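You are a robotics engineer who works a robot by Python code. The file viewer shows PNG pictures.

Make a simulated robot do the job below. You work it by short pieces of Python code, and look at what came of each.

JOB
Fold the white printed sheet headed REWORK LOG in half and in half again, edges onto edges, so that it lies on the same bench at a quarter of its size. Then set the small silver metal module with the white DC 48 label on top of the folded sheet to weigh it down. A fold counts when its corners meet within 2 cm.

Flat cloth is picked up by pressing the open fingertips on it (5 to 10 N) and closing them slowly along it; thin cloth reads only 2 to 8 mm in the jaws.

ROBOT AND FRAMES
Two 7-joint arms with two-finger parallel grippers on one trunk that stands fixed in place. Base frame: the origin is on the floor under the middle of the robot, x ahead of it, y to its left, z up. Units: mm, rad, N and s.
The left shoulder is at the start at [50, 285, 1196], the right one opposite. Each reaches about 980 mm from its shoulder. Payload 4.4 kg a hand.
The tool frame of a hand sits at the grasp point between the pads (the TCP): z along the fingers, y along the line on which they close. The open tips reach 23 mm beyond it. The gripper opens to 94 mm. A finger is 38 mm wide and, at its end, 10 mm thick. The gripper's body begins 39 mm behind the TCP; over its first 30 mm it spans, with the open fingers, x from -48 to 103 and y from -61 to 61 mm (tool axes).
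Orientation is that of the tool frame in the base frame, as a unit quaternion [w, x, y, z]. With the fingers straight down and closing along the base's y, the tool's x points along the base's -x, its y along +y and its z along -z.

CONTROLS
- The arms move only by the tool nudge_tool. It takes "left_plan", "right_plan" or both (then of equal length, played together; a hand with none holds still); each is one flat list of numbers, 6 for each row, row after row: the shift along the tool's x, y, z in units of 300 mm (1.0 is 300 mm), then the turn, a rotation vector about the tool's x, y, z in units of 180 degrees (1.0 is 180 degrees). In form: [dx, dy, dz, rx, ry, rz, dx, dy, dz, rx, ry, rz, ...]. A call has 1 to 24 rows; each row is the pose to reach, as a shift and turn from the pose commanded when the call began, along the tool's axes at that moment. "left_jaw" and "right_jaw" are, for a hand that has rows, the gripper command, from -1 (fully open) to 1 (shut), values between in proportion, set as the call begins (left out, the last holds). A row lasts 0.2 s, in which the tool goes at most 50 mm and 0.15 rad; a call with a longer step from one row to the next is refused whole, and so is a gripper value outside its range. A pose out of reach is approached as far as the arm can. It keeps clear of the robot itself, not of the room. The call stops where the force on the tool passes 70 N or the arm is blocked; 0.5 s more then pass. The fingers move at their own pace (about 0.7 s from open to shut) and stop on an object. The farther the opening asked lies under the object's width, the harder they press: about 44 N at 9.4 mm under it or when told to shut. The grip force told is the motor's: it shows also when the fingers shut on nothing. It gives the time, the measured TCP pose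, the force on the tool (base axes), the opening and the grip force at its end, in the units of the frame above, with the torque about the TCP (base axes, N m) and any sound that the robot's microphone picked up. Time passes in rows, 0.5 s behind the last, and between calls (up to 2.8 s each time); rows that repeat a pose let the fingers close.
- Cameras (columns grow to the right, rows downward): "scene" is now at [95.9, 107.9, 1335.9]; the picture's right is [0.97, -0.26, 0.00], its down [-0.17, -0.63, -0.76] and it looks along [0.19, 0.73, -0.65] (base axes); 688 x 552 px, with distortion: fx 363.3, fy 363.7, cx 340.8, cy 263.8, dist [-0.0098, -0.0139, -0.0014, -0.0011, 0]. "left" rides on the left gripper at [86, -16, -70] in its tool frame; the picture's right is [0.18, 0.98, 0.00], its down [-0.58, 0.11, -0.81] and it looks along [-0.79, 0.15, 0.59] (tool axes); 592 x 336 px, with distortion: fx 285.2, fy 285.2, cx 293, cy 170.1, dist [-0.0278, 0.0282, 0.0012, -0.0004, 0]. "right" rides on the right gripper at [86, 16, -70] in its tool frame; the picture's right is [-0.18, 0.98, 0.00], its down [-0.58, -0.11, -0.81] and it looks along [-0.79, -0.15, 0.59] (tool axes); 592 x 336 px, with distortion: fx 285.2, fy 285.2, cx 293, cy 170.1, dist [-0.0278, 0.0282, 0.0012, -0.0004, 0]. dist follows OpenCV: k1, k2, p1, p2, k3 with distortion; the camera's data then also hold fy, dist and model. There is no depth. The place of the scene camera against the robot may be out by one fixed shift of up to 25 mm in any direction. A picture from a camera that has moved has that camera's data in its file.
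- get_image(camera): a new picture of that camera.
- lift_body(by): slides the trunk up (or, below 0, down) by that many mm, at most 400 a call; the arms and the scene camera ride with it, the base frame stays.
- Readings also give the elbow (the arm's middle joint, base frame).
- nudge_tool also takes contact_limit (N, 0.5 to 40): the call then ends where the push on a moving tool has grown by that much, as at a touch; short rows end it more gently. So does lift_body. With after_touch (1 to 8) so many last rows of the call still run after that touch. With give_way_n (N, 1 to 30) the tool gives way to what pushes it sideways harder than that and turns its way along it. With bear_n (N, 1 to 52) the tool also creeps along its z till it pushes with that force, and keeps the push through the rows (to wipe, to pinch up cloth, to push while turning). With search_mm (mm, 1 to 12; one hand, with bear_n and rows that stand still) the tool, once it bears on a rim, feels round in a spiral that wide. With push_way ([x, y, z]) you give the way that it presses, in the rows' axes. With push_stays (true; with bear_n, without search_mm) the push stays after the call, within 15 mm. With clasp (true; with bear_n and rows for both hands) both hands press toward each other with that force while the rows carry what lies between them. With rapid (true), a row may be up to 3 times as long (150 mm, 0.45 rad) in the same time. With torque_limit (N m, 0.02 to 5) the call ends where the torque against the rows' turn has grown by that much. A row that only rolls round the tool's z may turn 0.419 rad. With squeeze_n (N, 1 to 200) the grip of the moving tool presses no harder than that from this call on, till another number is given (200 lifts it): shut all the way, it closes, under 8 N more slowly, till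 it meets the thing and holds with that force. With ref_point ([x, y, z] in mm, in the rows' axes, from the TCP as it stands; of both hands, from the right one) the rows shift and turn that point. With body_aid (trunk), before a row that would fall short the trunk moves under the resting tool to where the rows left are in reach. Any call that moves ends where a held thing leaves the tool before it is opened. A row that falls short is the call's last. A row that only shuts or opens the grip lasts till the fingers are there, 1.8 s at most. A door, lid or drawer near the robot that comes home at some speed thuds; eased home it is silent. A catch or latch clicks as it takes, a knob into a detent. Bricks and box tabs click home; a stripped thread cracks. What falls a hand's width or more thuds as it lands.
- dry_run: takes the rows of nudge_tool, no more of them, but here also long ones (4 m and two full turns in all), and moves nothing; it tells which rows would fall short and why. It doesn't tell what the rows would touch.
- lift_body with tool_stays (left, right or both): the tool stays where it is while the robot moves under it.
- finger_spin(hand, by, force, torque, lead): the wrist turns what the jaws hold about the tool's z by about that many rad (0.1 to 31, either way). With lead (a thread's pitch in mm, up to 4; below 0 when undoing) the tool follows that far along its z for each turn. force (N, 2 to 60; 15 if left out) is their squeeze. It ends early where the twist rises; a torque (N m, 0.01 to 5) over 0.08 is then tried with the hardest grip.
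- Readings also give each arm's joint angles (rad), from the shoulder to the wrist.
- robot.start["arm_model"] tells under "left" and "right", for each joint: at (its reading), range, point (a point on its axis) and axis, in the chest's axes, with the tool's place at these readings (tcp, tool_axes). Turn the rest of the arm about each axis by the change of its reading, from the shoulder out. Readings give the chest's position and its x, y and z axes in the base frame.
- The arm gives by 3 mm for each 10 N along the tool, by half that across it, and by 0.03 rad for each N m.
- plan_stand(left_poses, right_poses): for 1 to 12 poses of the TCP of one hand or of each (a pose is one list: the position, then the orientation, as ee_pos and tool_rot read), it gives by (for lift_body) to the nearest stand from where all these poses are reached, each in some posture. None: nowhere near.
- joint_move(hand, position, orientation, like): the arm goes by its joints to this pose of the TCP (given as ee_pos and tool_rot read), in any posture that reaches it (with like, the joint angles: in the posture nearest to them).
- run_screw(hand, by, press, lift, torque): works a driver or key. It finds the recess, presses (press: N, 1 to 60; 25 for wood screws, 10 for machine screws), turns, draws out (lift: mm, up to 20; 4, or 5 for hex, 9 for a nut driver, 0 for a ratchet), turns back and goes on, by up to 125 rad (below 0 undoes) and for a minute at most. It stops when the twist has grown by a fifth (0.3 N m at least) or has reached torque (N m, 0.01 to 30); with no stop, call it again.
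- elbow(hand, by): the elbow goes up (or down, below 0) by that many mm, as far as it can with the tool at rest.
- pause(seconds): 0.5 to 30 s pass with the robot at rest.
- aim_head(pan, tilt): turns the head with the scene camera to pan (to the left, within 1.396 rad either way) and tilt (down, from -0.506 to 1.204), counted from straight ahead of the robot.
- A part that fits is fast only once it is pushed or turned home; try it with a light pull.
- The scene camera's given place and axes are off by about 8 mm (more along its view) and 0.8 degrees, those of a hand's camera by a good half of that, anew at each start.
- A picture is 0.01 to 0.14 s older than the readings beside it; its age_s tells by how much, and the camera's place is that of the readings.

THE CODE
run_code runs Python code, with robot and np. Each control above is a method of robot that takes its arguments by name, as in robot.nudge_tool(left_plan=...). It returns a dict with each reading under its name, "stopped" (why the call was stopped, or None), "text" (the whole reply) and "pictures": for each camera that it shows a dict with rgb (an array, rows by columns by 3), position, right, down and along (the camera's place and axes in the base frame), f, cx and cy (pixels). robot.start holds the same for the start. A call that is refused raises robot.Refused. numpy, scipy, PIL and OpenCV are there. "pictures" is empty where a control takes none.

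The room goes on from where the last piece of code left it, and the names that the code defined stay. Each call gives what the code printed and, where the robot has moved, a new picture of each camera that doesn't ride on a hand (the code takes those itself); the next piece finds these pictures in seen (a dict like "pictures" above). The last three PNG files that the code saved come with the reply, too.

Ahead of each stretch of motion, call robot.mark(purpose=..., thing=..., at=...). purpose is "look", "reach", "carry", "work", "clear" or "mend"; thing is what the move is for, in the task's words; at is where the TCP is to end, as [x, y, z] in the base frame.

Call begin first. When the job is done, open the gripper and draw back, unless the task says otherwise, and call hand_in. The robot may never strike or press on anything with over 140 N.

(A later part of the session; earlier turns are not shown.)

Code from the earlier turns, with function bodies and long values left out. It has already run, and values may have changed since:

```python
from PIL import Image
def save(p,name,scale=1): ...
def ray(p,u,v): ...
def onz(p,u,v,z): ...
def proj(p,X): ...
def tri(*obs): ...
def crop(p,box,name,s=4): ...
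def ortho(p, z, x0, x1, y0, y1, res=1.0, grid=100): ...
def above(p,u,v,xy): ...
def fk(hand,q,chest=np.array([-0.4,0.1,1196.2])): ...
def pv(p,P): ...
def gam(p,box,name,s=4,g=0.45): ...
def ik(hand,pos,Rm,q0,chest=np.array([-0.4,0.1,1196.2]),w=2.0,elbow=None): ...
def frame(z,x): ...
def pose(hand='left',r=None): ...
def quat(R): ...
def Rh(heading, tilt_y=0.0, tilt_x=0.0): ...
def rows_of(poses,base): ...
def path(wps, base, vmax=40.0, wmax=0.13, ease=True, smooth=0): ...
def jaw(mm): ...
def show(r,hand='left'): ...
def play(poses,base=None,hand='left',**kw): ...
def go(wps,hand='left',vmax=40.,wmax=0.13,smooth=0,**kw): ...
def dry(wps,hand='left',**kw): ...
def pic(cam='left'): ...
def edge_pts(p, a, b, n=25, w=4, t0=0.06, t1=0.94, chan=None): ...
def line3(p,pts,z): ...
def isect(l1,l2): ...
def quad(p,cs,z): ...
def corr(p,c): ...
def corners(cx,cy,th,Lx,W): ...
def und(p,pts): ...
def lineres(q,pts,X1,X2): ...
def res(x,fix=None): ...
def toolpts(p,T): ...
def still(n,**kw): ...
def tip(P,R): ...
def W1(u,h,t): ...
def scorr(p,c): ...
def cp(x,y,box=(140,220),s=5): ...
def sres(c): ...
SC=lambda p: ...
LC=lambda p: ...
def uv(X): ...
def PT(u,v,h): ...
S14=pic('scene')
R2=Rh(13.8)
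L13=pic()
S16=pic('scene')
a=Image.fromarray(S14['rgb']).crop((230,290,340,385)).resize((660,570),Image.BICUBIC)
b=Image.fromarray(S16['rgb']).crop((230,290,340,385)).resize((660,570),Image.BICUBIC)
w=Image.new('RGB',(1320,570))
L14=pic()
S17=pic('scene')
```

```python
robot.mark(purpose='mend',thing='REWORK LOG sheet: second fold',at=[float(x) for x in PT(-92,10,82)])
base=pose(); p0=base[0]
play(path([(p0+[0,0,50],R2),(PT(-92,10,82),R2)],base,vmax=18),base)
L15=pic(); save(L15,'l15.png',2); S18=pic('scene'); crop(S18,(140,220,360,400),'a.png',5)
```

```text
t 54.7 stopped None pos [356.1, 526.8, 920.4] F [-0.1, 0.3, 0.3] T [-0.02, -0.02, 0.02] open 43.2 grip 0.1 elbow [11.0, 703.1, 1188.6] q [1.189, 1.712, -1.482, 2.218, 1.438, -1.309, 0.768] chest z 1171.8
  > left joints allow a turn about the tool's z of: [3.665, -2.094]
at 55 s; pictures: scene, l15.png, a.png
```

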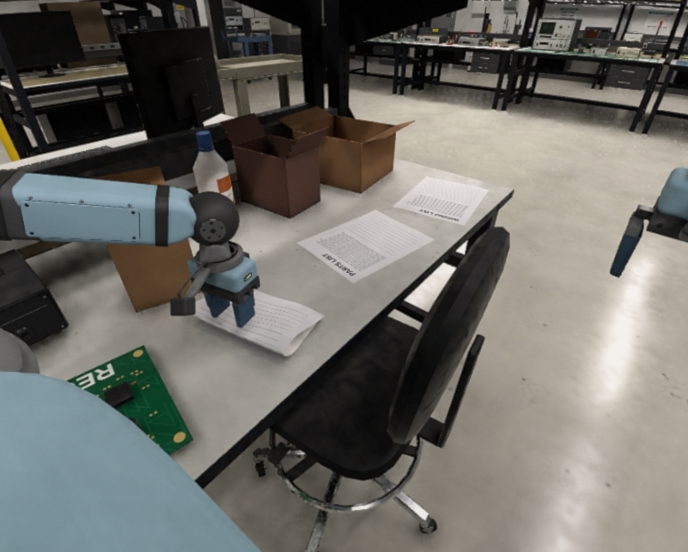

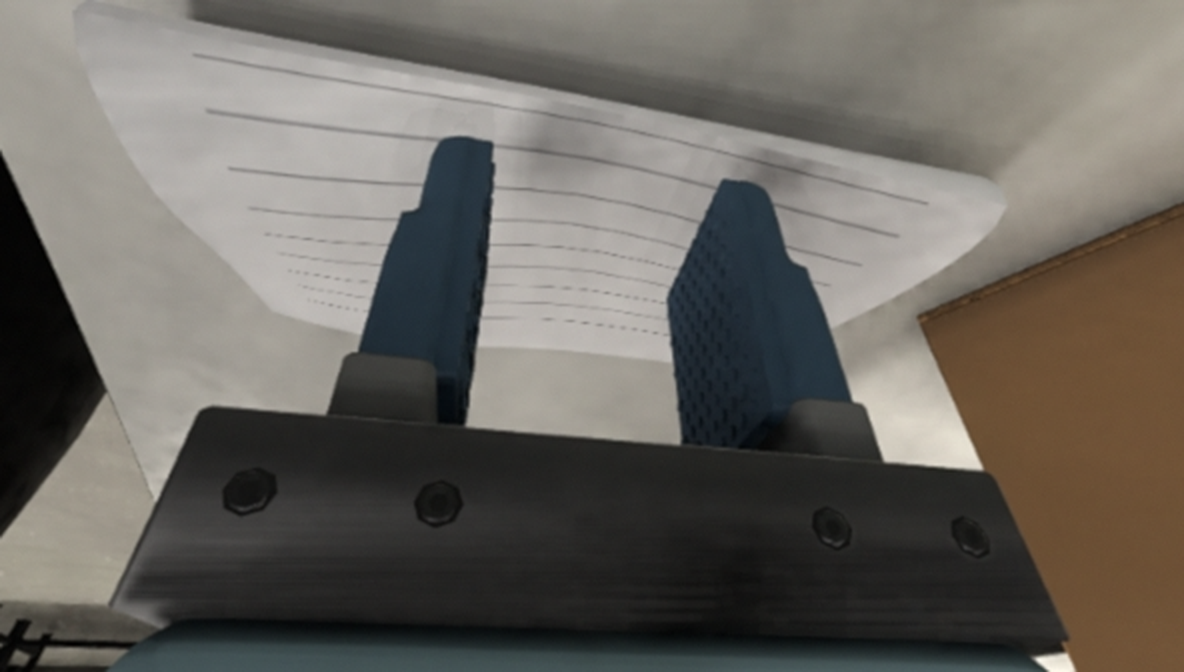

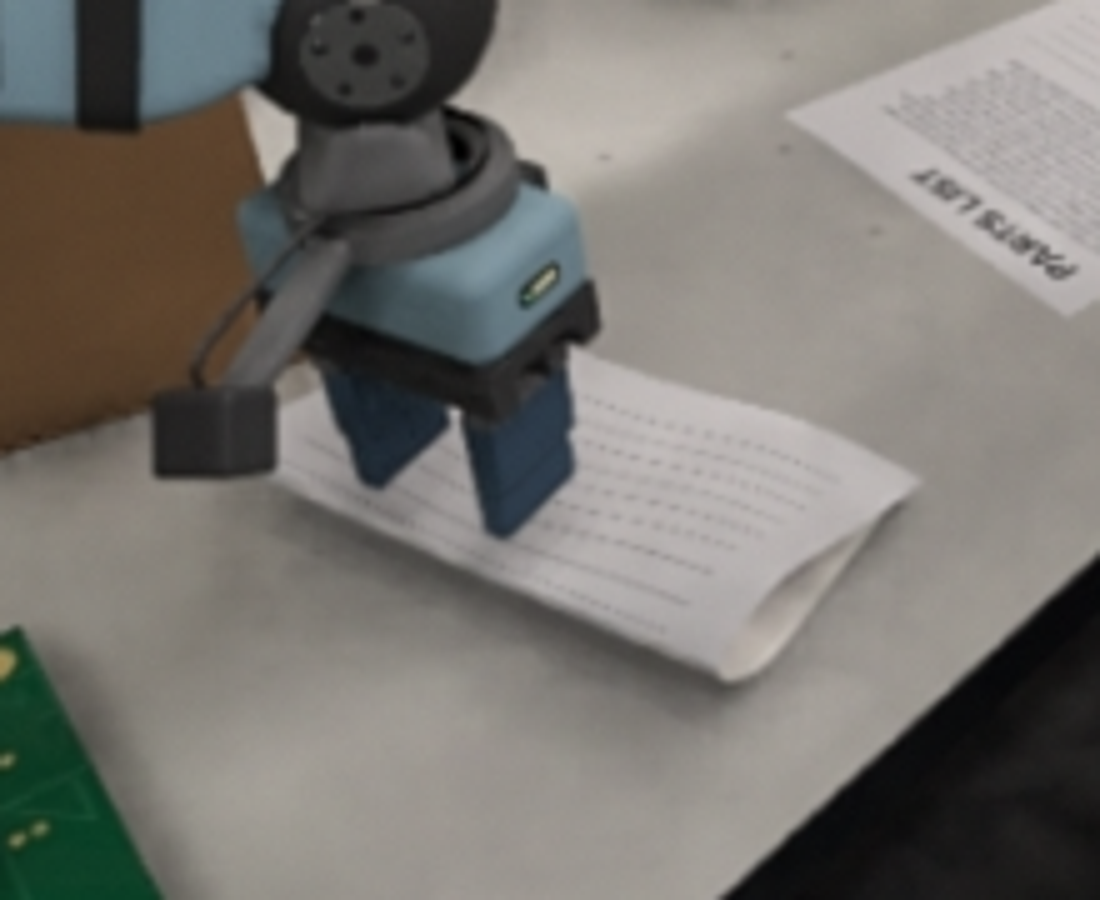

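```python
print('near corner',uv(onz(SC(S18),*cp(920,482),843)), uv(onz(LC(L15),136,155.5,843)))
X,e=tri((SC(S18),*cp(724,680)),(LC(L15),38,4)); print('near fold end',uv(X),e); Xn=X
for z in (860,870,875,880):
    print(z,uv(onz(LC(L15),38,4,z)),uv(onz(LC(L15),502,101,z)),uv(onz(LC(L15),96.5,27,z)),uv(onz(LC(L15),463.5,101.5,z)))
print('tcp',uv(pose()[0]))
q=LC(L14); lf=line3(q,np.r_[edge_pts(L14,(31,68),(205,86),w=3),edge_pts(L14,(400,113),(547,136),w=3)],845)
ll=line3(q,edge_pts(L14,(31,68),(120,200),w=3),845); lr=line3(q,edge_pts(L14,(547,136),(443,217),w=3),845)
a_,b_=isect(lf,ll),isect(lf,lr); print(uv(np.r_[a_,845]),uv(np.r_[b_,845]),np.linalg.norm(a_-b_),[np.degrees(np.arctan(l[1][1]/l[1][0])).round(2) for l in (lf,ll,lr)])
```

```text
near corner [  21.2 -102.     2.5] [ 20.6 -98.8   2.5]
near fold end [-106.   -99.1   22.8] [array([ 0.2, -0.4]), array([-0.3, -2. ])]
860 [-103.3 -101.9   19.5] [-93.  133.2  19.5] [-97.6 -81.7  19.5] [-88.6 111.5  19.5]
870 [-109.1  -94.4   29.5] [-99.5 122.5  29.5] [-103.8  -75.8   29.5] [-95.5 102.4  29.5]
875 [-111.9  -90.7   34.5] [-102.8  117.1   34.5] [-106.9  -72.9   34.5] [-99.   97.9  34.5]
880 [-114.8  -87.    39.5] [-106.1  111.7   39.5] [-110.   -69.9   39.5] [-102.5   93.4   39.5]
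tcp [-93.6  10.8  79.9]
[-121.5  -97.1    4.5] [-124.5  115.6    4.5] 212.69239048326952 [np.float64(-75.0), np.float64(16.0), np.float64(15.21)]
at 55 s; pictures: none, as the robot has not moved
```

```python
R2=Rh(12.4)
robot.mark(purpose='work',thing='REWORK LOG sheet: second fold',at=[float(x) for x in PT(-84,12,23)])
base=pose()
play([(PT(-88,11.5,79),R2),(PT(-85,12,74),R2)]+path([(PT(-85,12,29),R2)],(PT(-85,12,74),R2),vmax=14),base,left_jaw=jaw(90))
play([(PT(-85,12,h),R2) for h in np.arange(27,17,-1.5)],contact_limit=4)
still(3,bear_n=16)
L16=pic(); save(L16,'l16.png',2); S19=pic('scene'); crop(S19,(140,220,360,400),'a.png',5)
print(uv(pose()[0]))
```

```text
t 56.8 stopped None pos [365.2, 529.7, 869.5] F [0.4, -0.1, -0.5] T [0.01, 0.01, -0.01] open 90.4 grip 0.1 elbow [36.3, 702.5, 1177.6] q [1.114, 1.653, -1.536, 2.155, 1.365, -1.204, 0.757] chest z 1171.8
  > left joints allow a turn about the tool's z of: [3.665, -2.094]
t 58.4 stopped stopped in row 6 (left hand): the force on the tool changed by as much as was asked; the commanded pose now lies on the row's line, as far along as the tool got pos [363.8, 530.0, 864.3] F [0.9, -0.5, 0.6] T [0.04, -0.01, 0.0] open 90.4 grip 0.1 elbow [38.3, 705.4, 1179.0] q [1.103, 1.653, -1.541, 2.155, 1.346, -1.189, 0.766] chest z 1171.7
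  > left joints allow a turn about the tool's z of: [3.665, -2.094]
  > stopped in row 6 (left hand): the force on the tool changed by as much as was asked; the commanded pose now lies on the row's line, as far along as the tool got
t 59.3 stopped None pos [363.7, 530.2, 864.1] F [-0.3, 1.3, 16.6] T [0.01, 0.13, 0.0] open 90.4 grip 0.1 elbow [38.3, 705.4, 1179.0] q [1.1, 1.653, -1.539, 2.152, 1.347, -1.182, 0.763] chest z 1172.5
  > left joints allow a turn about the tool's z of: [3.665, -2.094]
[-85.4  12.2  23.6]
at 59 s; pictures: scene, l16.png, a.png
```

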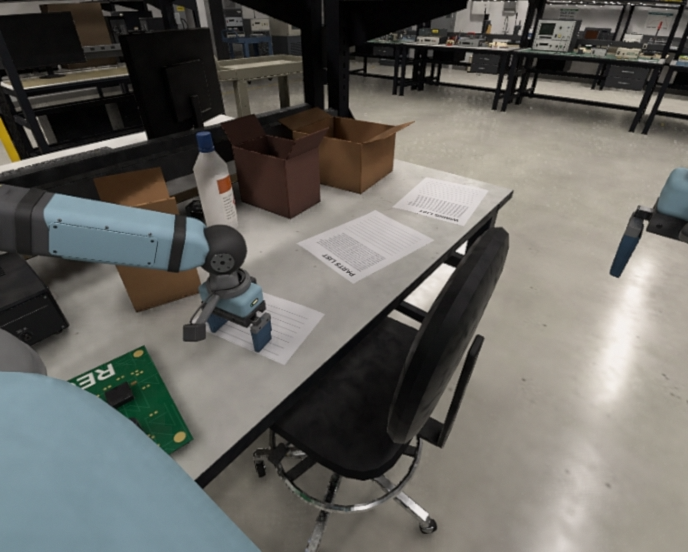

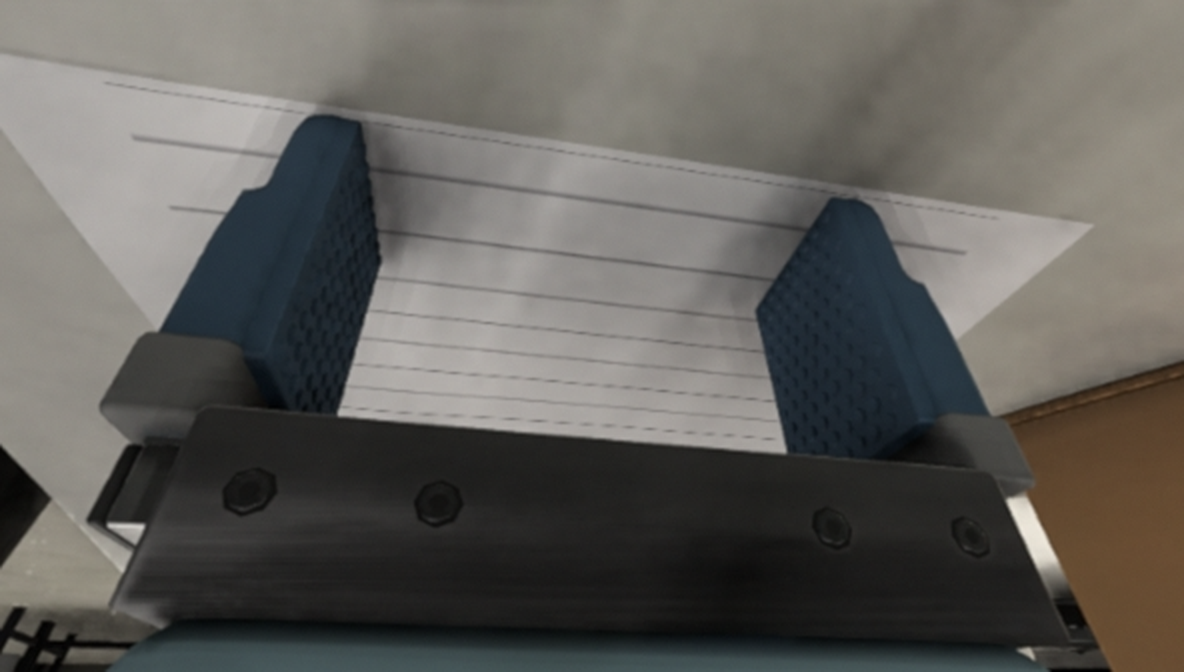

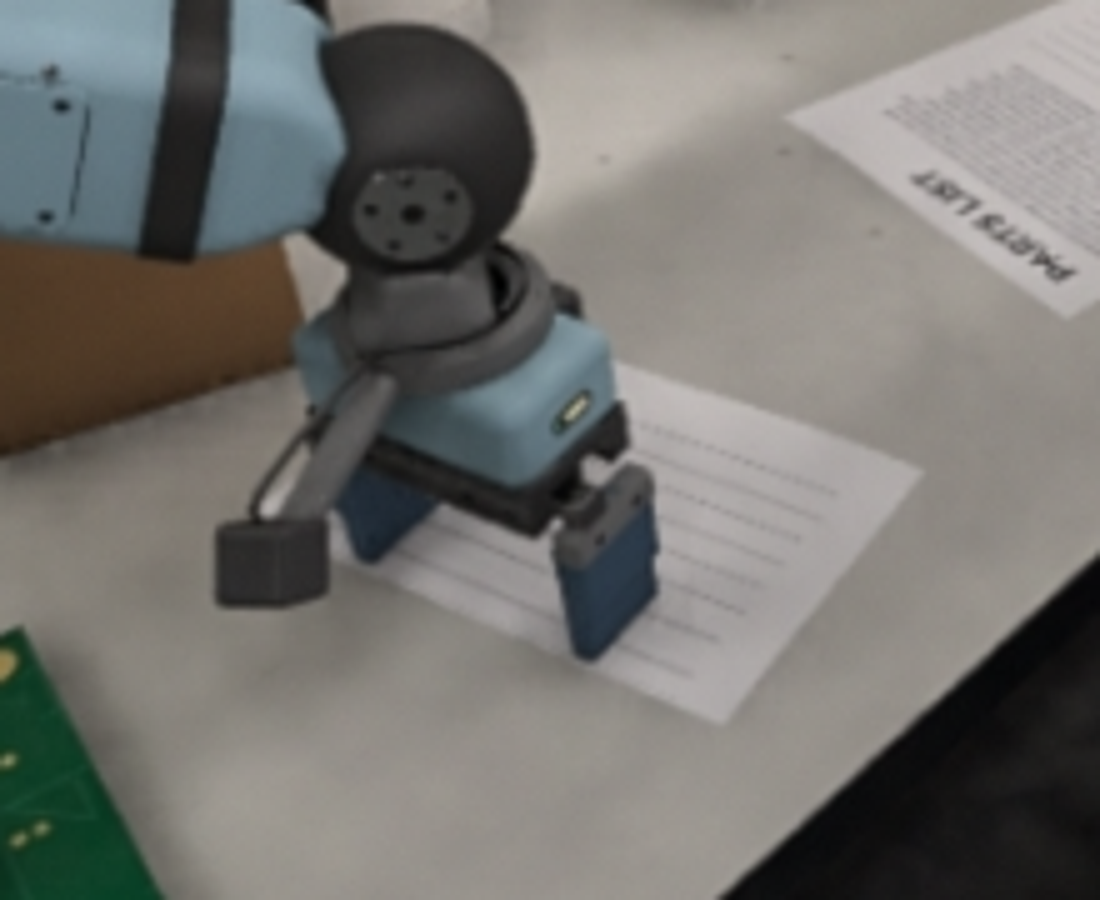

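```python
still(4,bear_n=16,squeeze_n=20,left_jaw=jaw(72))
L17=pic(); save(L17,'l17.png',2); S20=pic('scene'); crop(S20,(140,220,360,400),'a.png',5)
```

```text
t 61.5 stopped None pos [365.1, 528.0, 864.2] F [0.5, -2.9, 15.5] T [-0.25, -0.03, -0.09] open 73.8 grip 5.6 elbow [38.1, 704.5, 1178.3] q [1.098, 1.649, -1.538, 2.152, 1.347, -1.183, 0.764] chest z 1172.3
  > left joints allow a turn about the tool's z of: [3.665, -2.094]
at 62 s; pictures: scene, l17.png, a.png
```

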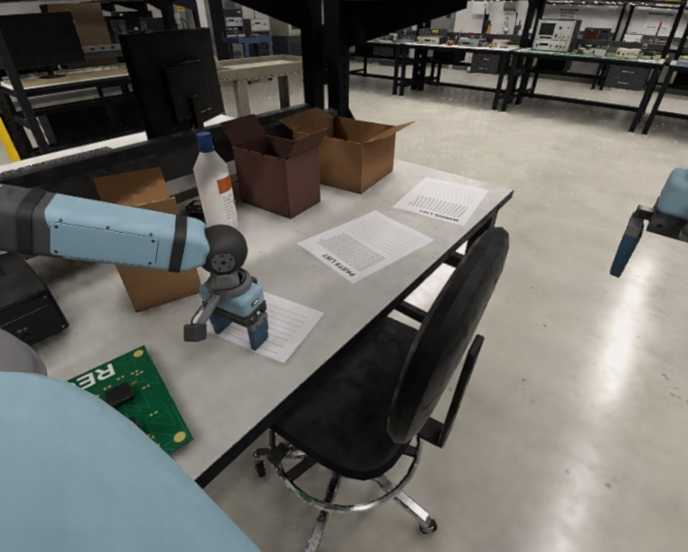

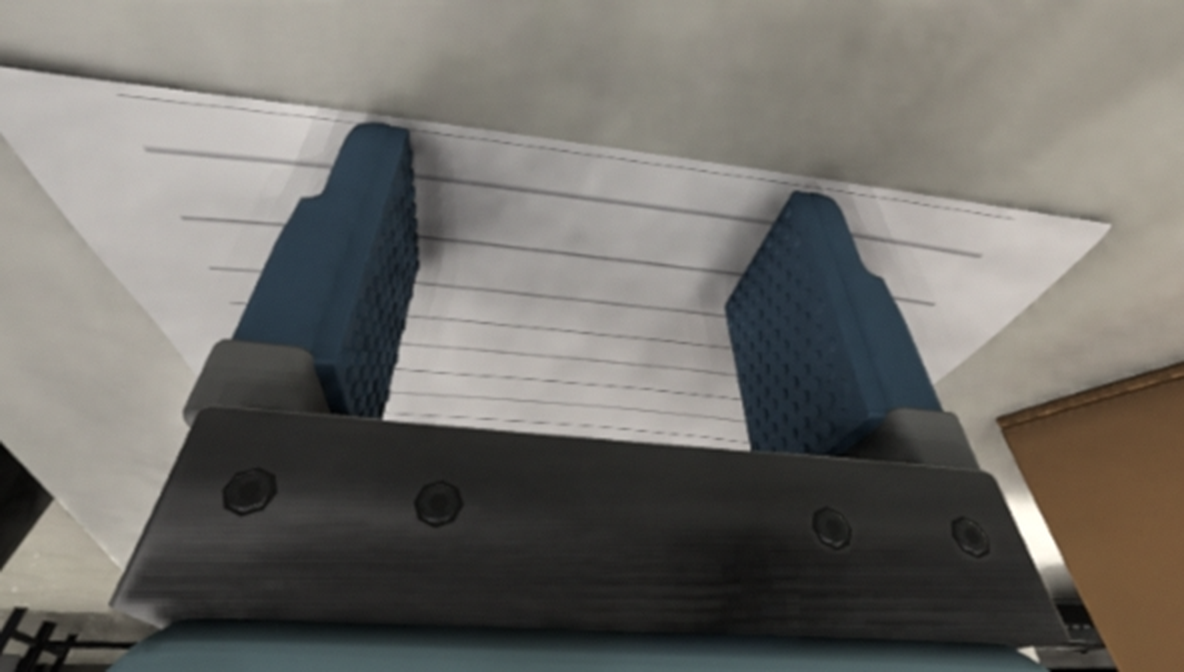

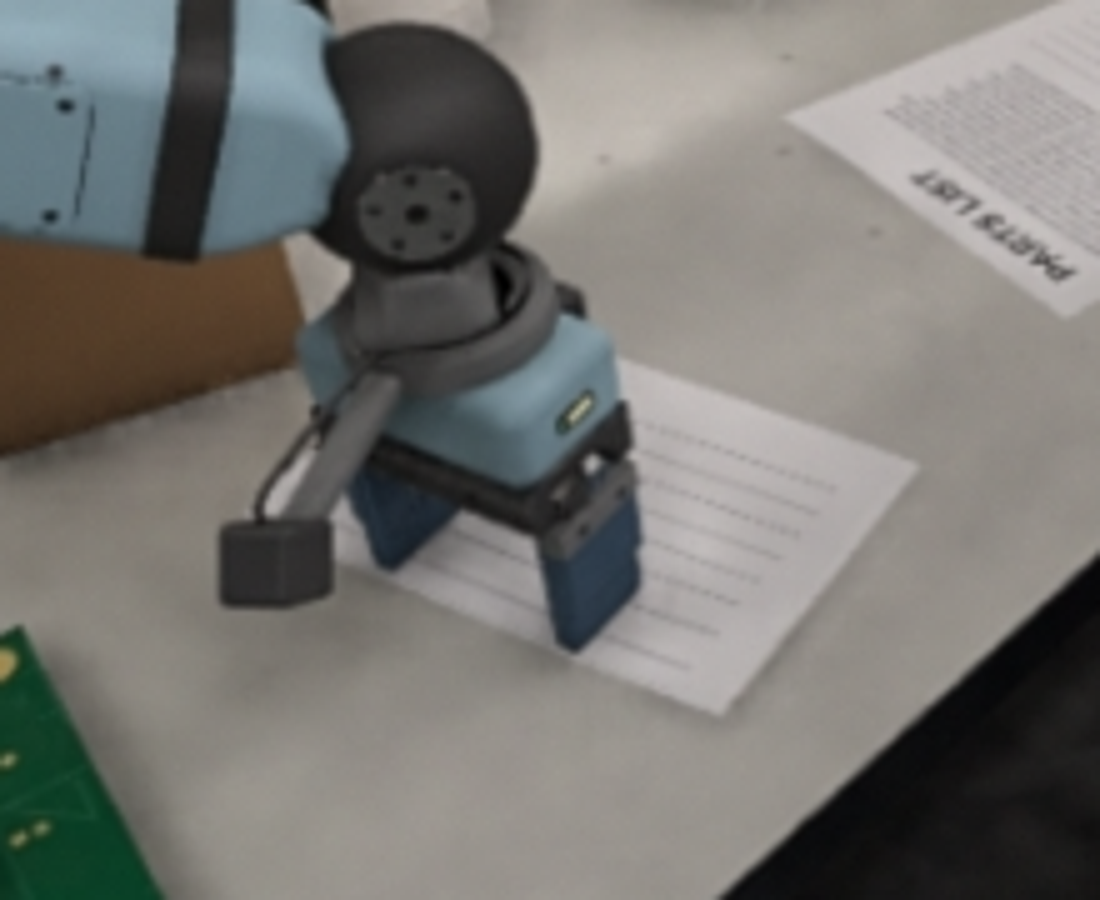

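```python
robot.mark(purpose='mend',thing='REWORK LOG sheet: second fold',at=[float(x) for x in PT(-52,13,80)])
base=pose(); p0=base[0]
play(path([(p0+[0,0,52],R2),(PT(-72,13,84),R2),(PT(-52,13,82),R2)],base,vmax=18),base)
L18=pic(); save(L18,'l18.png',2); S21=pic('scene'); crop(S21,(140,220,360,400),'a.png',5)
print(uv(pose()[0]))
```

```text
t 62.7 stopped stopped in row 4 (left hand): the held thing left the tool; the commanded pose is now the measured one pos [365.3, 530.4, 888.1] F [0.2, 0.6, -0.4] T [-0.02, -0.03, 0.01] open 72.3 grip 0.0 elbow [31.5, 705.8, 1183.5] q [1.11, 1.674, -1.485, 2.176, 1.386, -1.239, 0.756] chest z 1172.0
  > left joints allow a turn about the tool's z of: [3.665, -2.094]
  > stopped in row 4 (left hand): the held thing left the tool; the commanded pose is now the measured one
[-83.8  12.   47.6]
at 64 s; pictures: scene, l18.png, a.png
```

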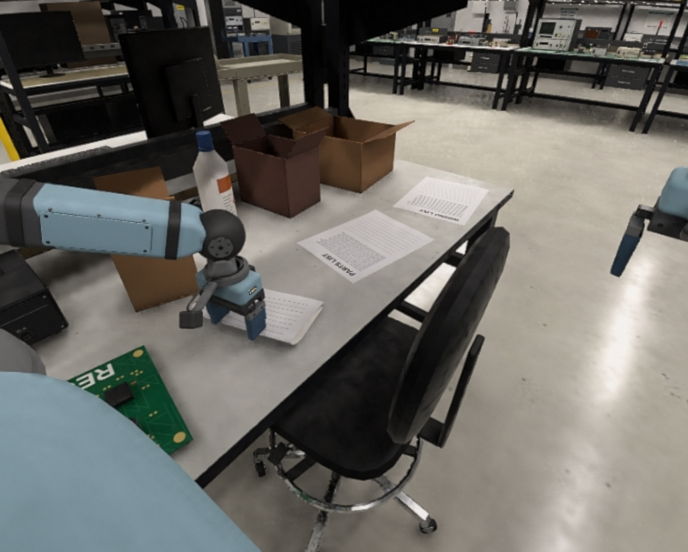

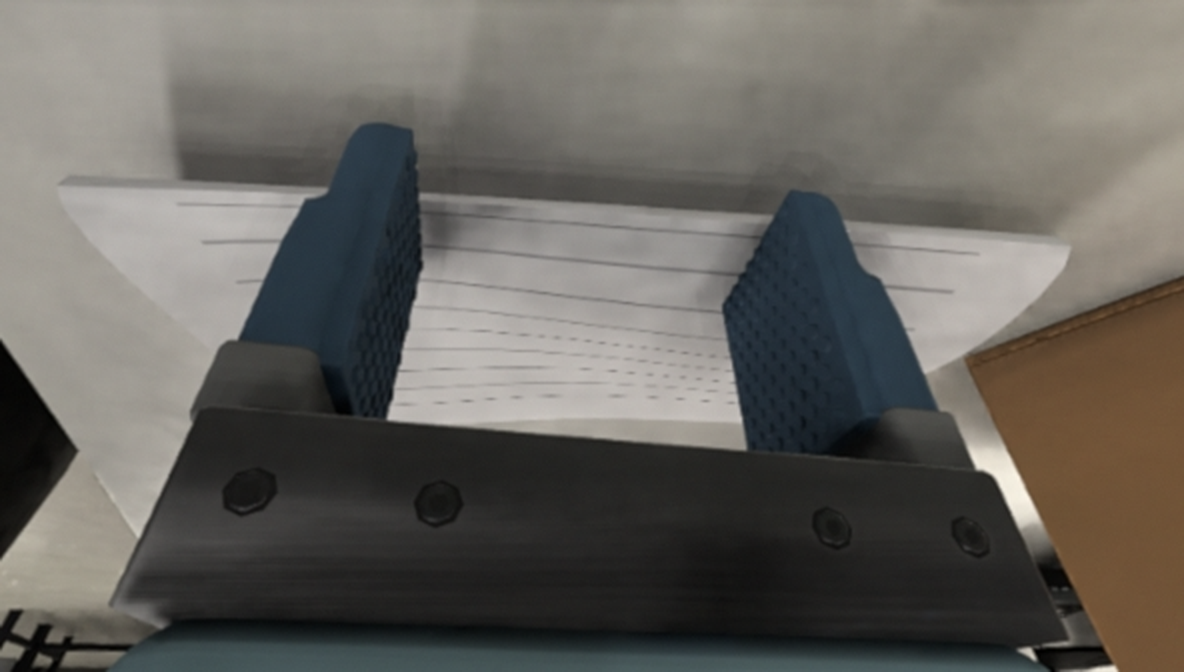

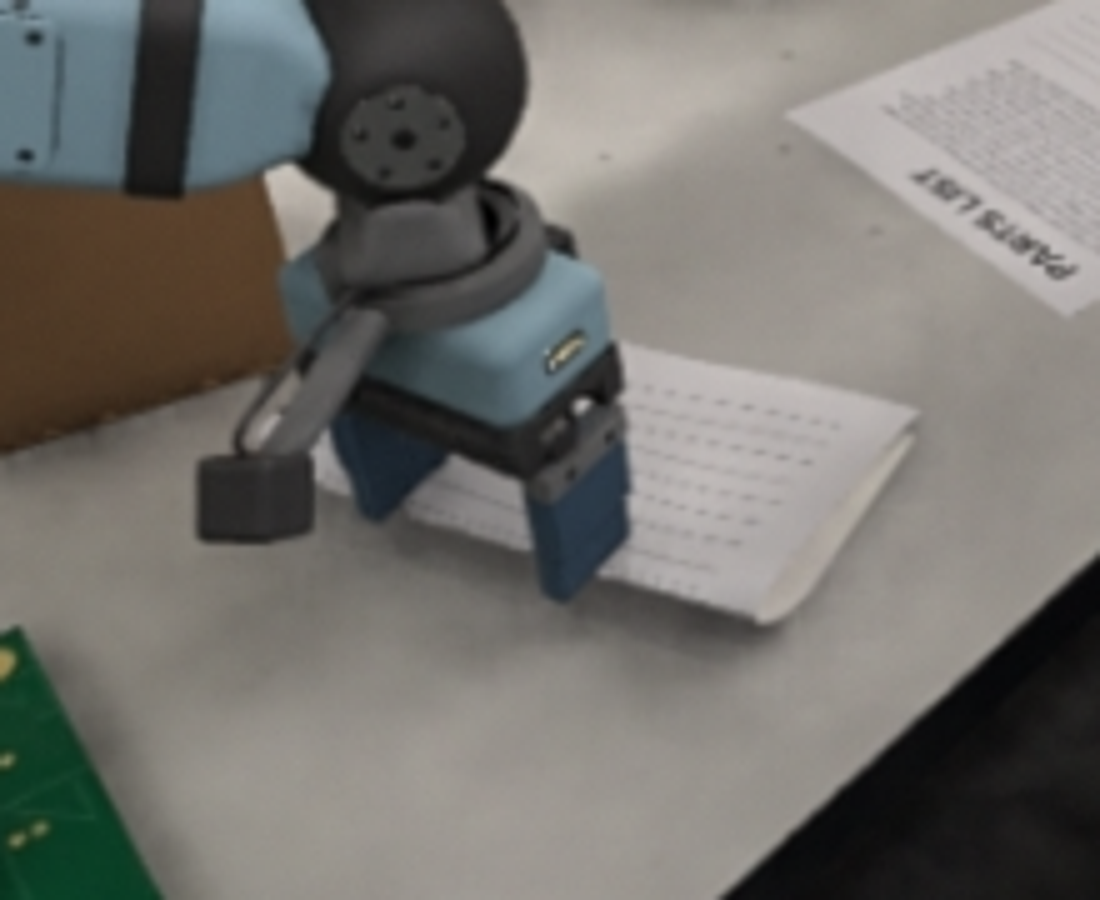

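```python
base=pose(); p0=base[0]
play(path([(p0+[0,0,28],R2),(PT(-62,13,92),Rh(16))],base,vmax=20),base)
L19=pic(); save(L19,'l19.png',2); S22=pic('scene'); crop(S22,(140,220,360,400),'a.png',5)
print(uv(pose()[0]))
```

```text
t 64.7 stopped None pos [385.2, 537.7, 935.3] F [0.2, 0.6, -0.4] T [0.02, 0.01, 0.0] open 72.3 grip 0.0 elbow [33.3, 705.8, 1184.3] q [1.159, 1.667, -1.393, 2.149, 1.477, -1.36, 0.77] chest z 1170.8
  > left joints allow a turn about the tool's z of: [3.665, -2.094]
[-62.7  14.2  94.8]
at 65 s; pictures: scene, l19.png, a.png
```

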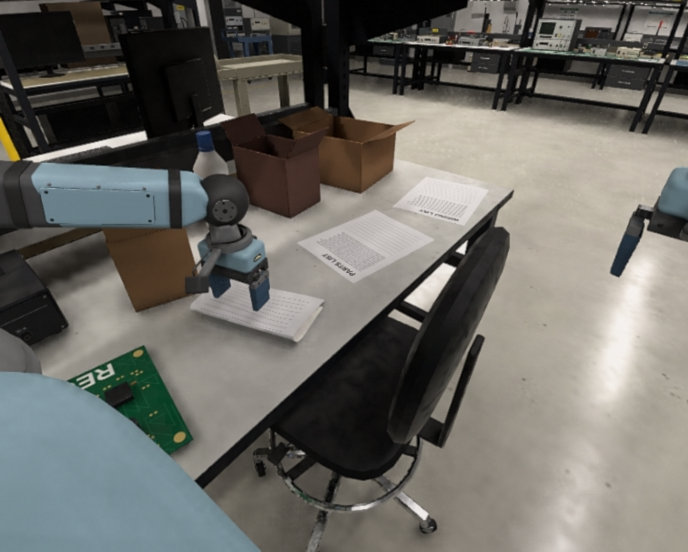

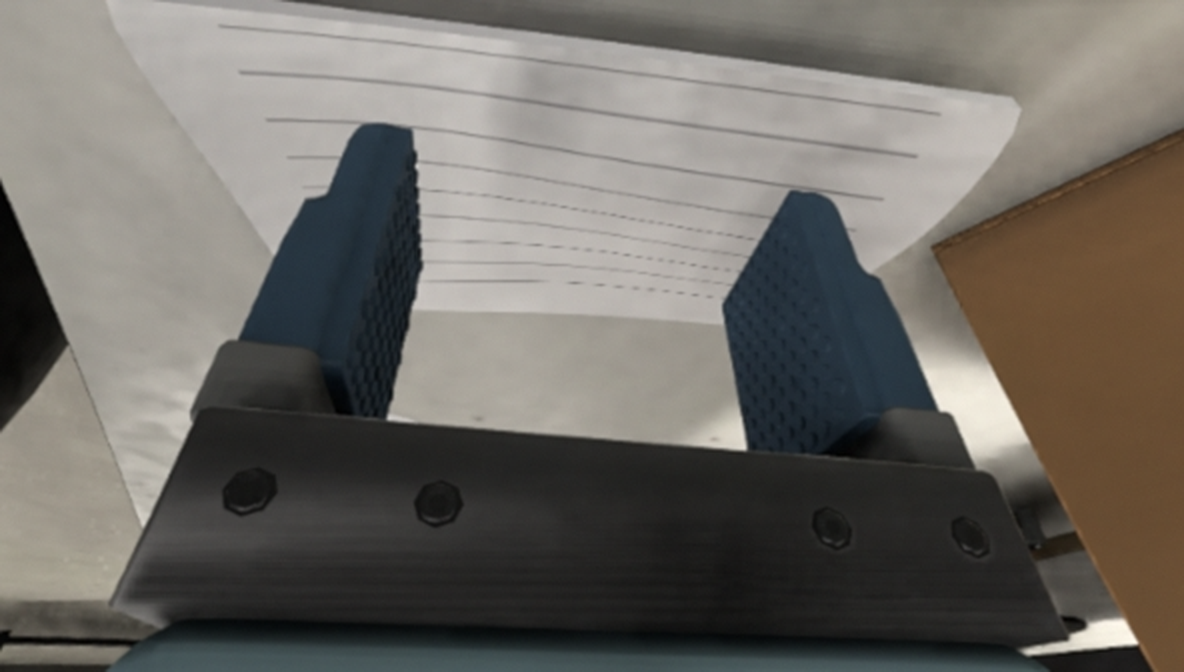

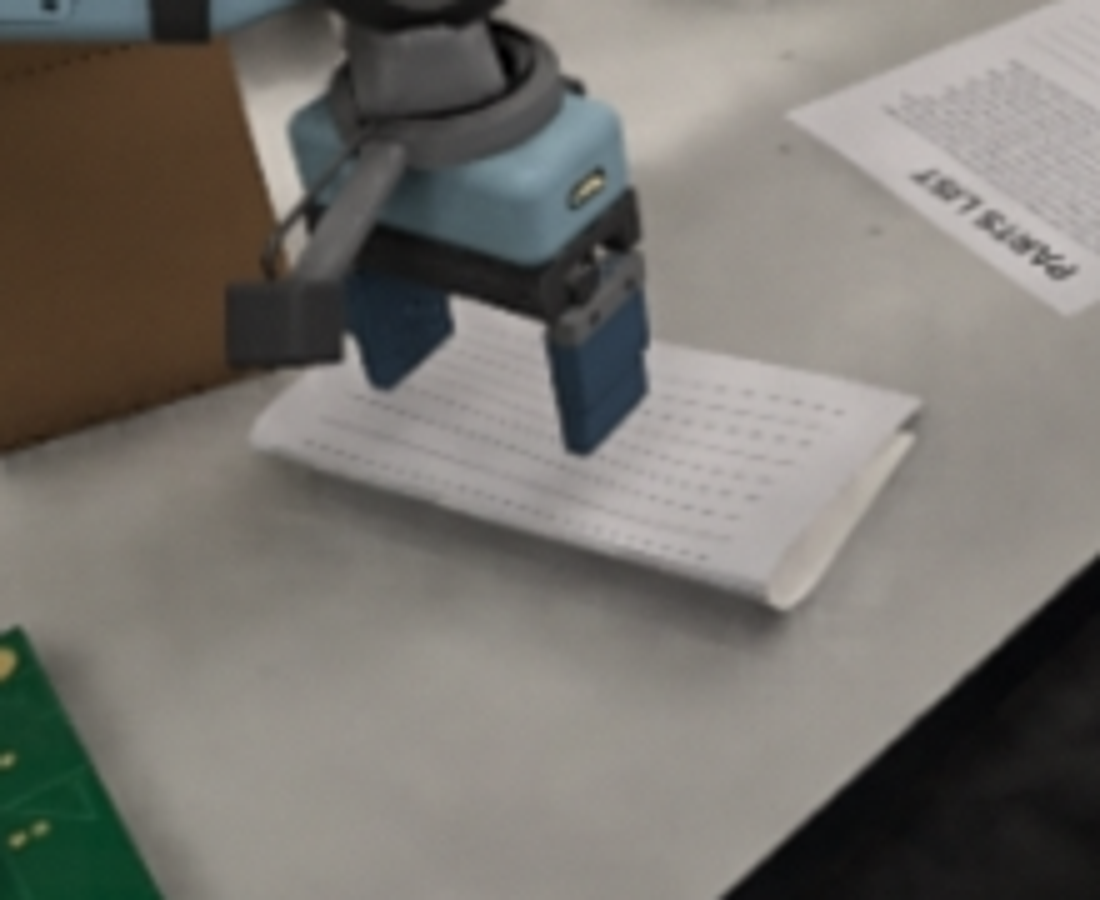

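```python
Xf,e=tri((SC(S22),*cp(250,438)),(LC(L19),509.5,51.5)); print('far fold end',uv(Xf),e)
zf=Xf[2]
Xn=onz(SC(S22),*cp(769,598),zf); print('near fold end',uv(Xn),np.linalg.norm(Xf-Xn))
print('near bottom corner',uv(onz(SC(S22),*cp(915,433),843)),'top corner',uv(onz(SC(S22),*cp(922,402),855)))
for z in (868,874,880):
    a_=onz(LC(L19),109.5,12.5,z);b_=onz(LC(L19),470,56.5,z); print(z,uv(a_),uv(b_),np.linalg.norm(a_-b_).round(1),uv((a_+b_)/2),(np.degrees(np.arctan2(*(b_-a_)[1::-1]))-90).round(1))
print('scene mid',uv((Xf+Xn)/2),np.degrees(np.arctan2(*(Xf-Xn)[1::-1]))-90)
gam(L19,(490,235,560,325),'a.png',9,0.5)
```

```text
far fold end [-90.6 121.5  27.6] [array([-0.,  0.]), array([-0.1,  0. ])]
near fold end [-73.7 -96.   27.6] 218.16656819664885
near bottom corner [ 44.9 -87.    2.5] top corner [ 50.5 -87.5  14.5]
868 [-68.2 -75.7  27.5] [-83.9 103.5  27.5] 179.9 [-76.   13.9  27.5] 19.2
874 [-71.7 -72.7  33.5] [-86.6  98.7  33.5] 172.0 [-79.2  13.   33.5] 19.2
880 [-75.1 -69.6  39.5] [-89.4  93.8  39.5] 164.1 [-82.3  12.1  39.5] 19.2
scene mid [-82.1  12.7  27.6] 18.648269516149966
at 65 s; pictures: a.png
```

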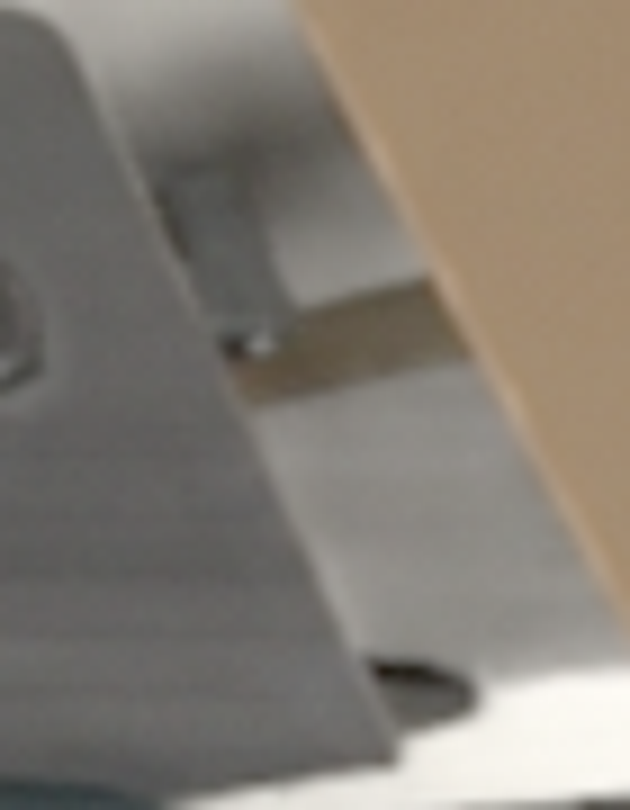

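```python
TH2=19.0; R2=Rh(TH2)
robot.mark(purpose='work',thing='REWORK LOG sheet: second fold',at=[float(x) for x in PT(-24,18,23)])
base=pose()
play(path([(PT(-25,17.8,80),R2),(PT(-24,18,62),R2),(PT(-24,18,29),R2)],base,vmax=16,smooth=1),base,left_jaw=jaw(84))
play([(PT(-24,18,h),R2) for h in np.arange(27,17,-1.5)],contact_limit=4)
still(3,bear_n=9)
L20=pic(); save(L20,'l20.png',2); S23=pic('scene'); crop(S23,(140,220,360,400),'a.png',5)
print(uv(pose()[0]))
```

```text
t 66.5 stopped None pos [422.4, 549.5, 867.1] F [-0.4, -0.2, 2.6] T [-0.09, -0.03, -0.04] open 84.0 grip 0.1 elbow [79.0, 706.3, 1159.1] q [1.072, 1.546, -1.435, 1.991, 1.412, -1.25, 0.803] chest z 1170.8
  > left joints allow a turn about the tool's z of: [3.665, -2.094]
t 68.2 stopped stopped in row 4 (left hand): the force on the tool changed by as much as was asked; the commanded pose now lies on the row's line, as far along as the tool got pos [422.1, 550.1, 866.9] F [-0.3, 0.0, 1.5] T [-0.05, 0.04, 0.03] open 84.0 grip 0.0 elbow [77.6, 706.8, 1160.8] q [1.07, 1.552, -1.433, 1.997, 1.405, -1.243, 0.803] chest z 1170.7
  > left joints allow a turn about the tool's z of: [3.665, -2.094]
  > stopped in row 4 (left hand): the force on the tool changed by as much as was asked; the commanded pose now lies on the row's line, as far along as the tool got
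t 69.3 stopped None pos [420.9, 550.6, 867.3] F [0.5, -1.1, 7.4] T [-0.41, 0.02, 0.11] open 84.0 grip 0.0 elbow [77.1, 705.1, 1162.4] q [1.065, 1.552, -1.435, 1.993, 1.41, -1.232, 0.801] chest z 1170.9
  > left joints allow a turn about the tool's z of: [3.665, -2.094]
[-25.   18.   26.8]
at 70 s; pictures: scene, l20.png, a.png
```

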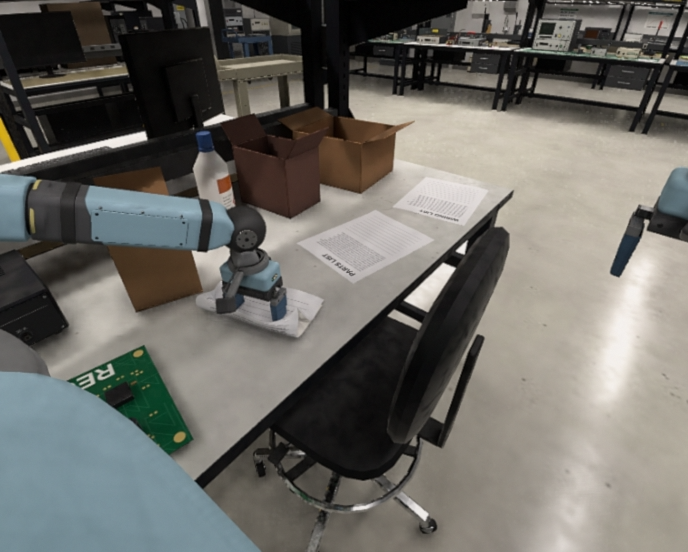

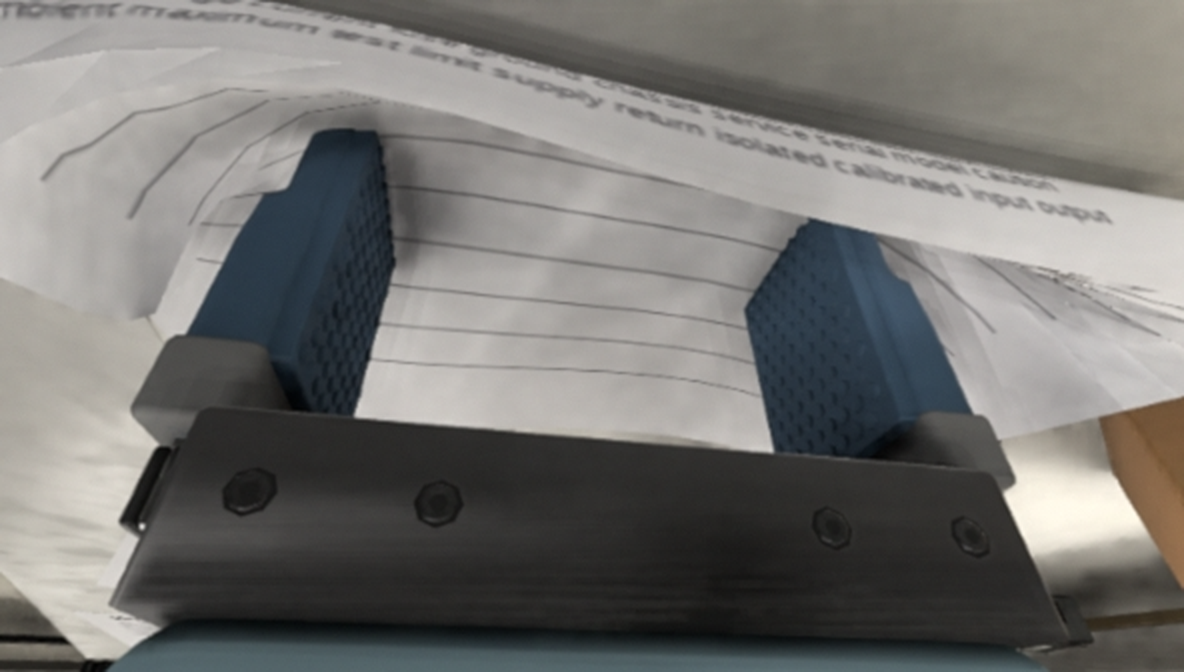

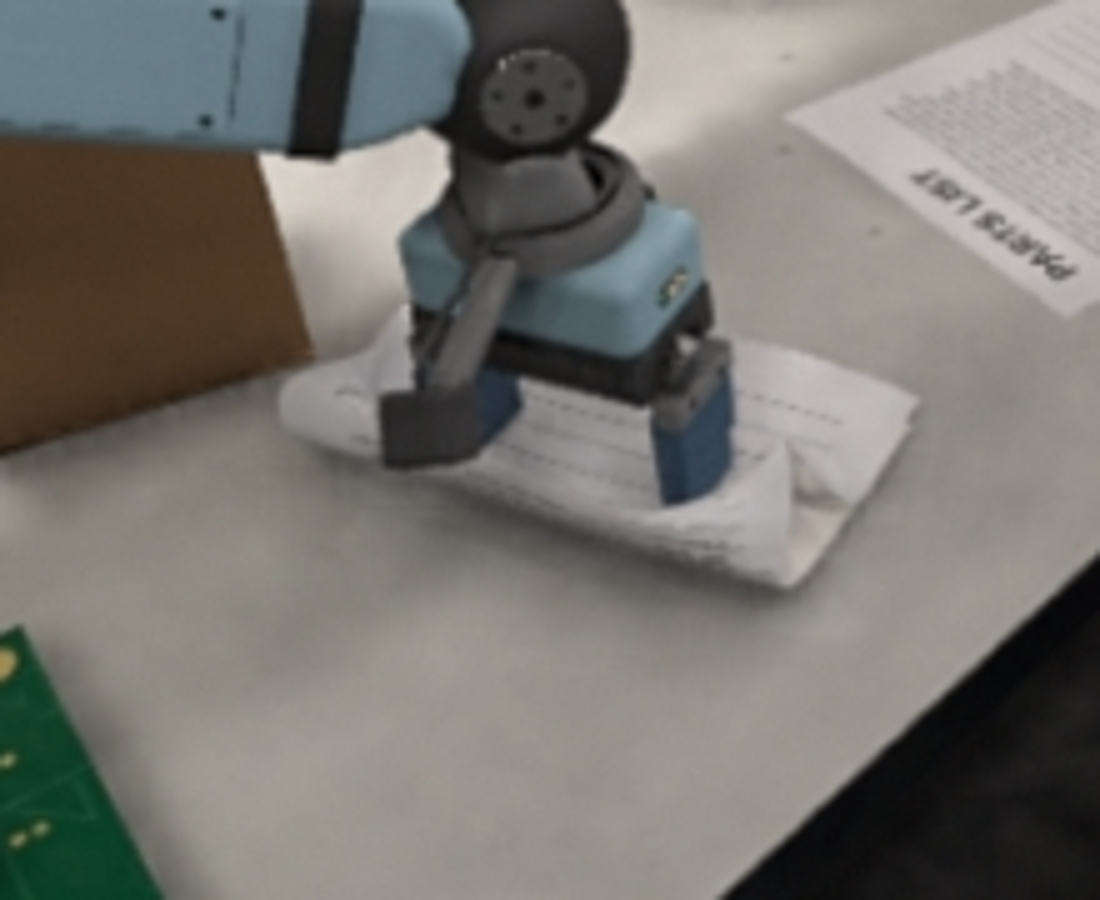

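```python
robot.mark(purpose='mend',thing='REWORK LOG sheet: second fold',at=[float(x) for x in PT(-60,15,105)])
base=pose(); p0=base[0]
play(path([(p0+[0,0,62],R2),(PT(-60,15,105),R2)],base,vmax=20,smooth=1),base,left_jaw=jaw(90))
L21=pic(); save(L21,'l21.png',2); S24=pic('scene'); crop(S24,(140,220,360,400),'a.png',5)
print(uv(pose()[0]))
```

```text
t 71.3 stopped None pos [387.7, 538.8, 940.4] F [-0.1, -0.3, -0.8] T [0.03, -0.01, -0.02] open 89.9 grip 0.1 elbow [32.3, 706.4, 1187.6] q [1.119, 1.667, -1.335, 2.145, 1.478, -1.372, 0.831] chest z 1170.8
  > left joints allow a turn about the tool's z of: [3.84, -2.094]
[-60.   14.7  99.9]
at 71 s; pictures: scene, l21.png, a.png
```

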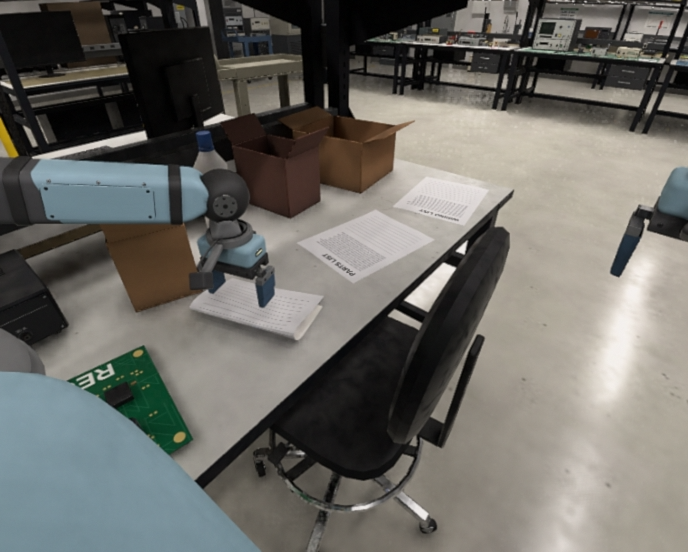

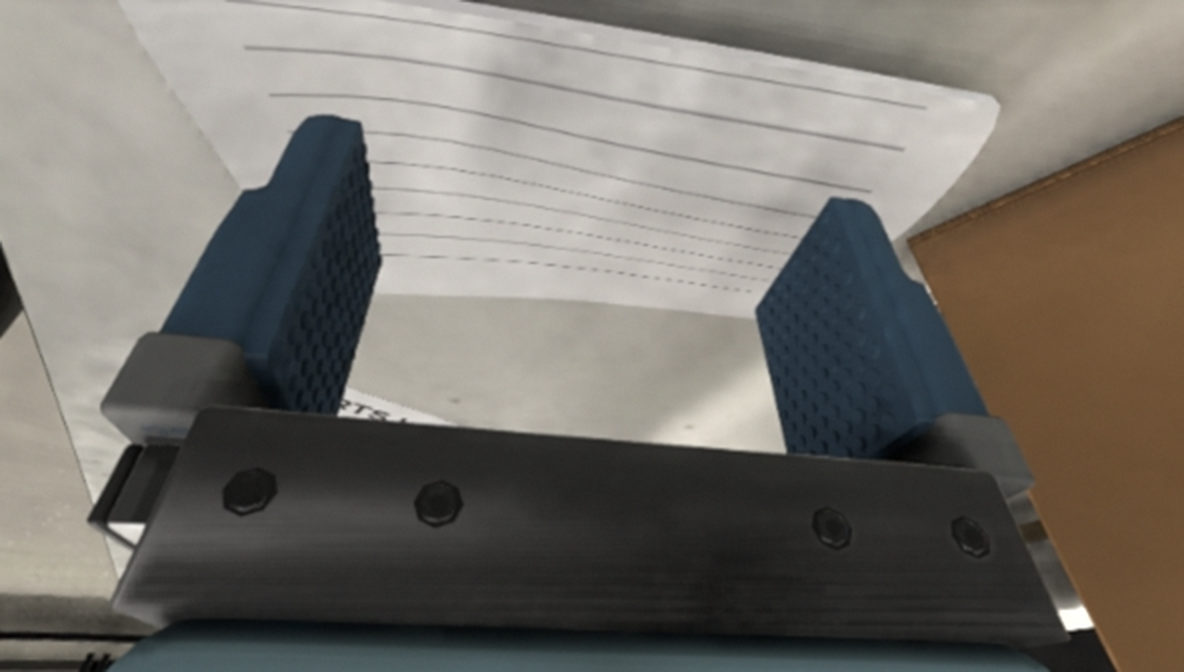

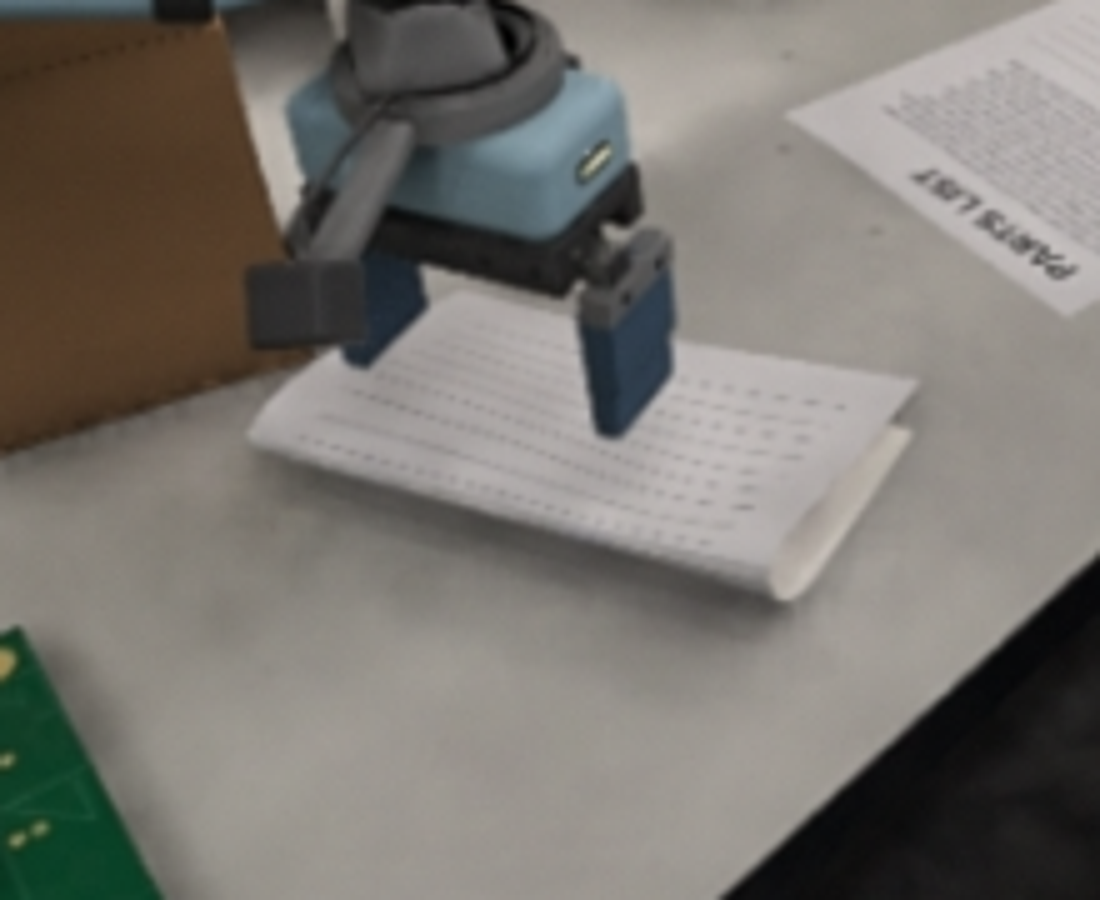

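```python
Xf,e=tri((SC(S24),*cp(247,435)),(LC(L21),499,51)); print('far fold end',uv(Xf),e)
Xn=onz(SC(S24),*cp(776,590),Xf[2]); print('near fold end',uv(Xn),np.linalg.norm(Xf-Xn))
print('near bottom corner',uv(onz(SC(S24),*cp(912,433),843)),'top corner',uv(onz(SC(S24),*cp(920,381),863)),'far top',uv(onz(SC(S24),*cp(452,292),843)))
for z in (868,874,880):
    a_=onz(LC(L21),122.5,23.5,z);b_=onz(LC(L21),452,74.5,z); print(z,uv(a_),uv(b_),np.linalg.norm(a_-b_).round(1),uv((a_+b_)/2),(np.degrees(np.arctan2(*(b_-a_)[1::-1]))-90).round(1))
print('scene mid',uv((Xf+Xn)/2),np.degrees(np.arctan2(*(Xf-Xn)[1::-1]))-90)
```

```text
far fold end [-91.6 120.8  30.2] [array([-0., -0.]), array([-0., -0.])]
near fold end [-71.5 -97.8  30.2] 219.52576866275206
near bottom corner [ 44.4 -85.9   2.5] top corner [ 53.2 -85.5  22.5] far top [ 37.2 138.2   2.5]
868 [-52.5 -71.   27.5] [-71.2 109.2  27.5] 181.2 [-61.8  19.1  27.5] 20.1
874 [-56.3 -68.5  33.5] [-74.2 104.2  33.5] 173.6 [-65.3  17.8  33.5] 20.1
880 [-60.2 -65.9  39.5] [-77.3  99.1  39.5] 165.9 [-68.7  16.6  39.5] 20.1
scene mid [-81.6  11.5  30.2] 19.46772016772549
at 71 s; pictures: none, as the robot has not moved
```

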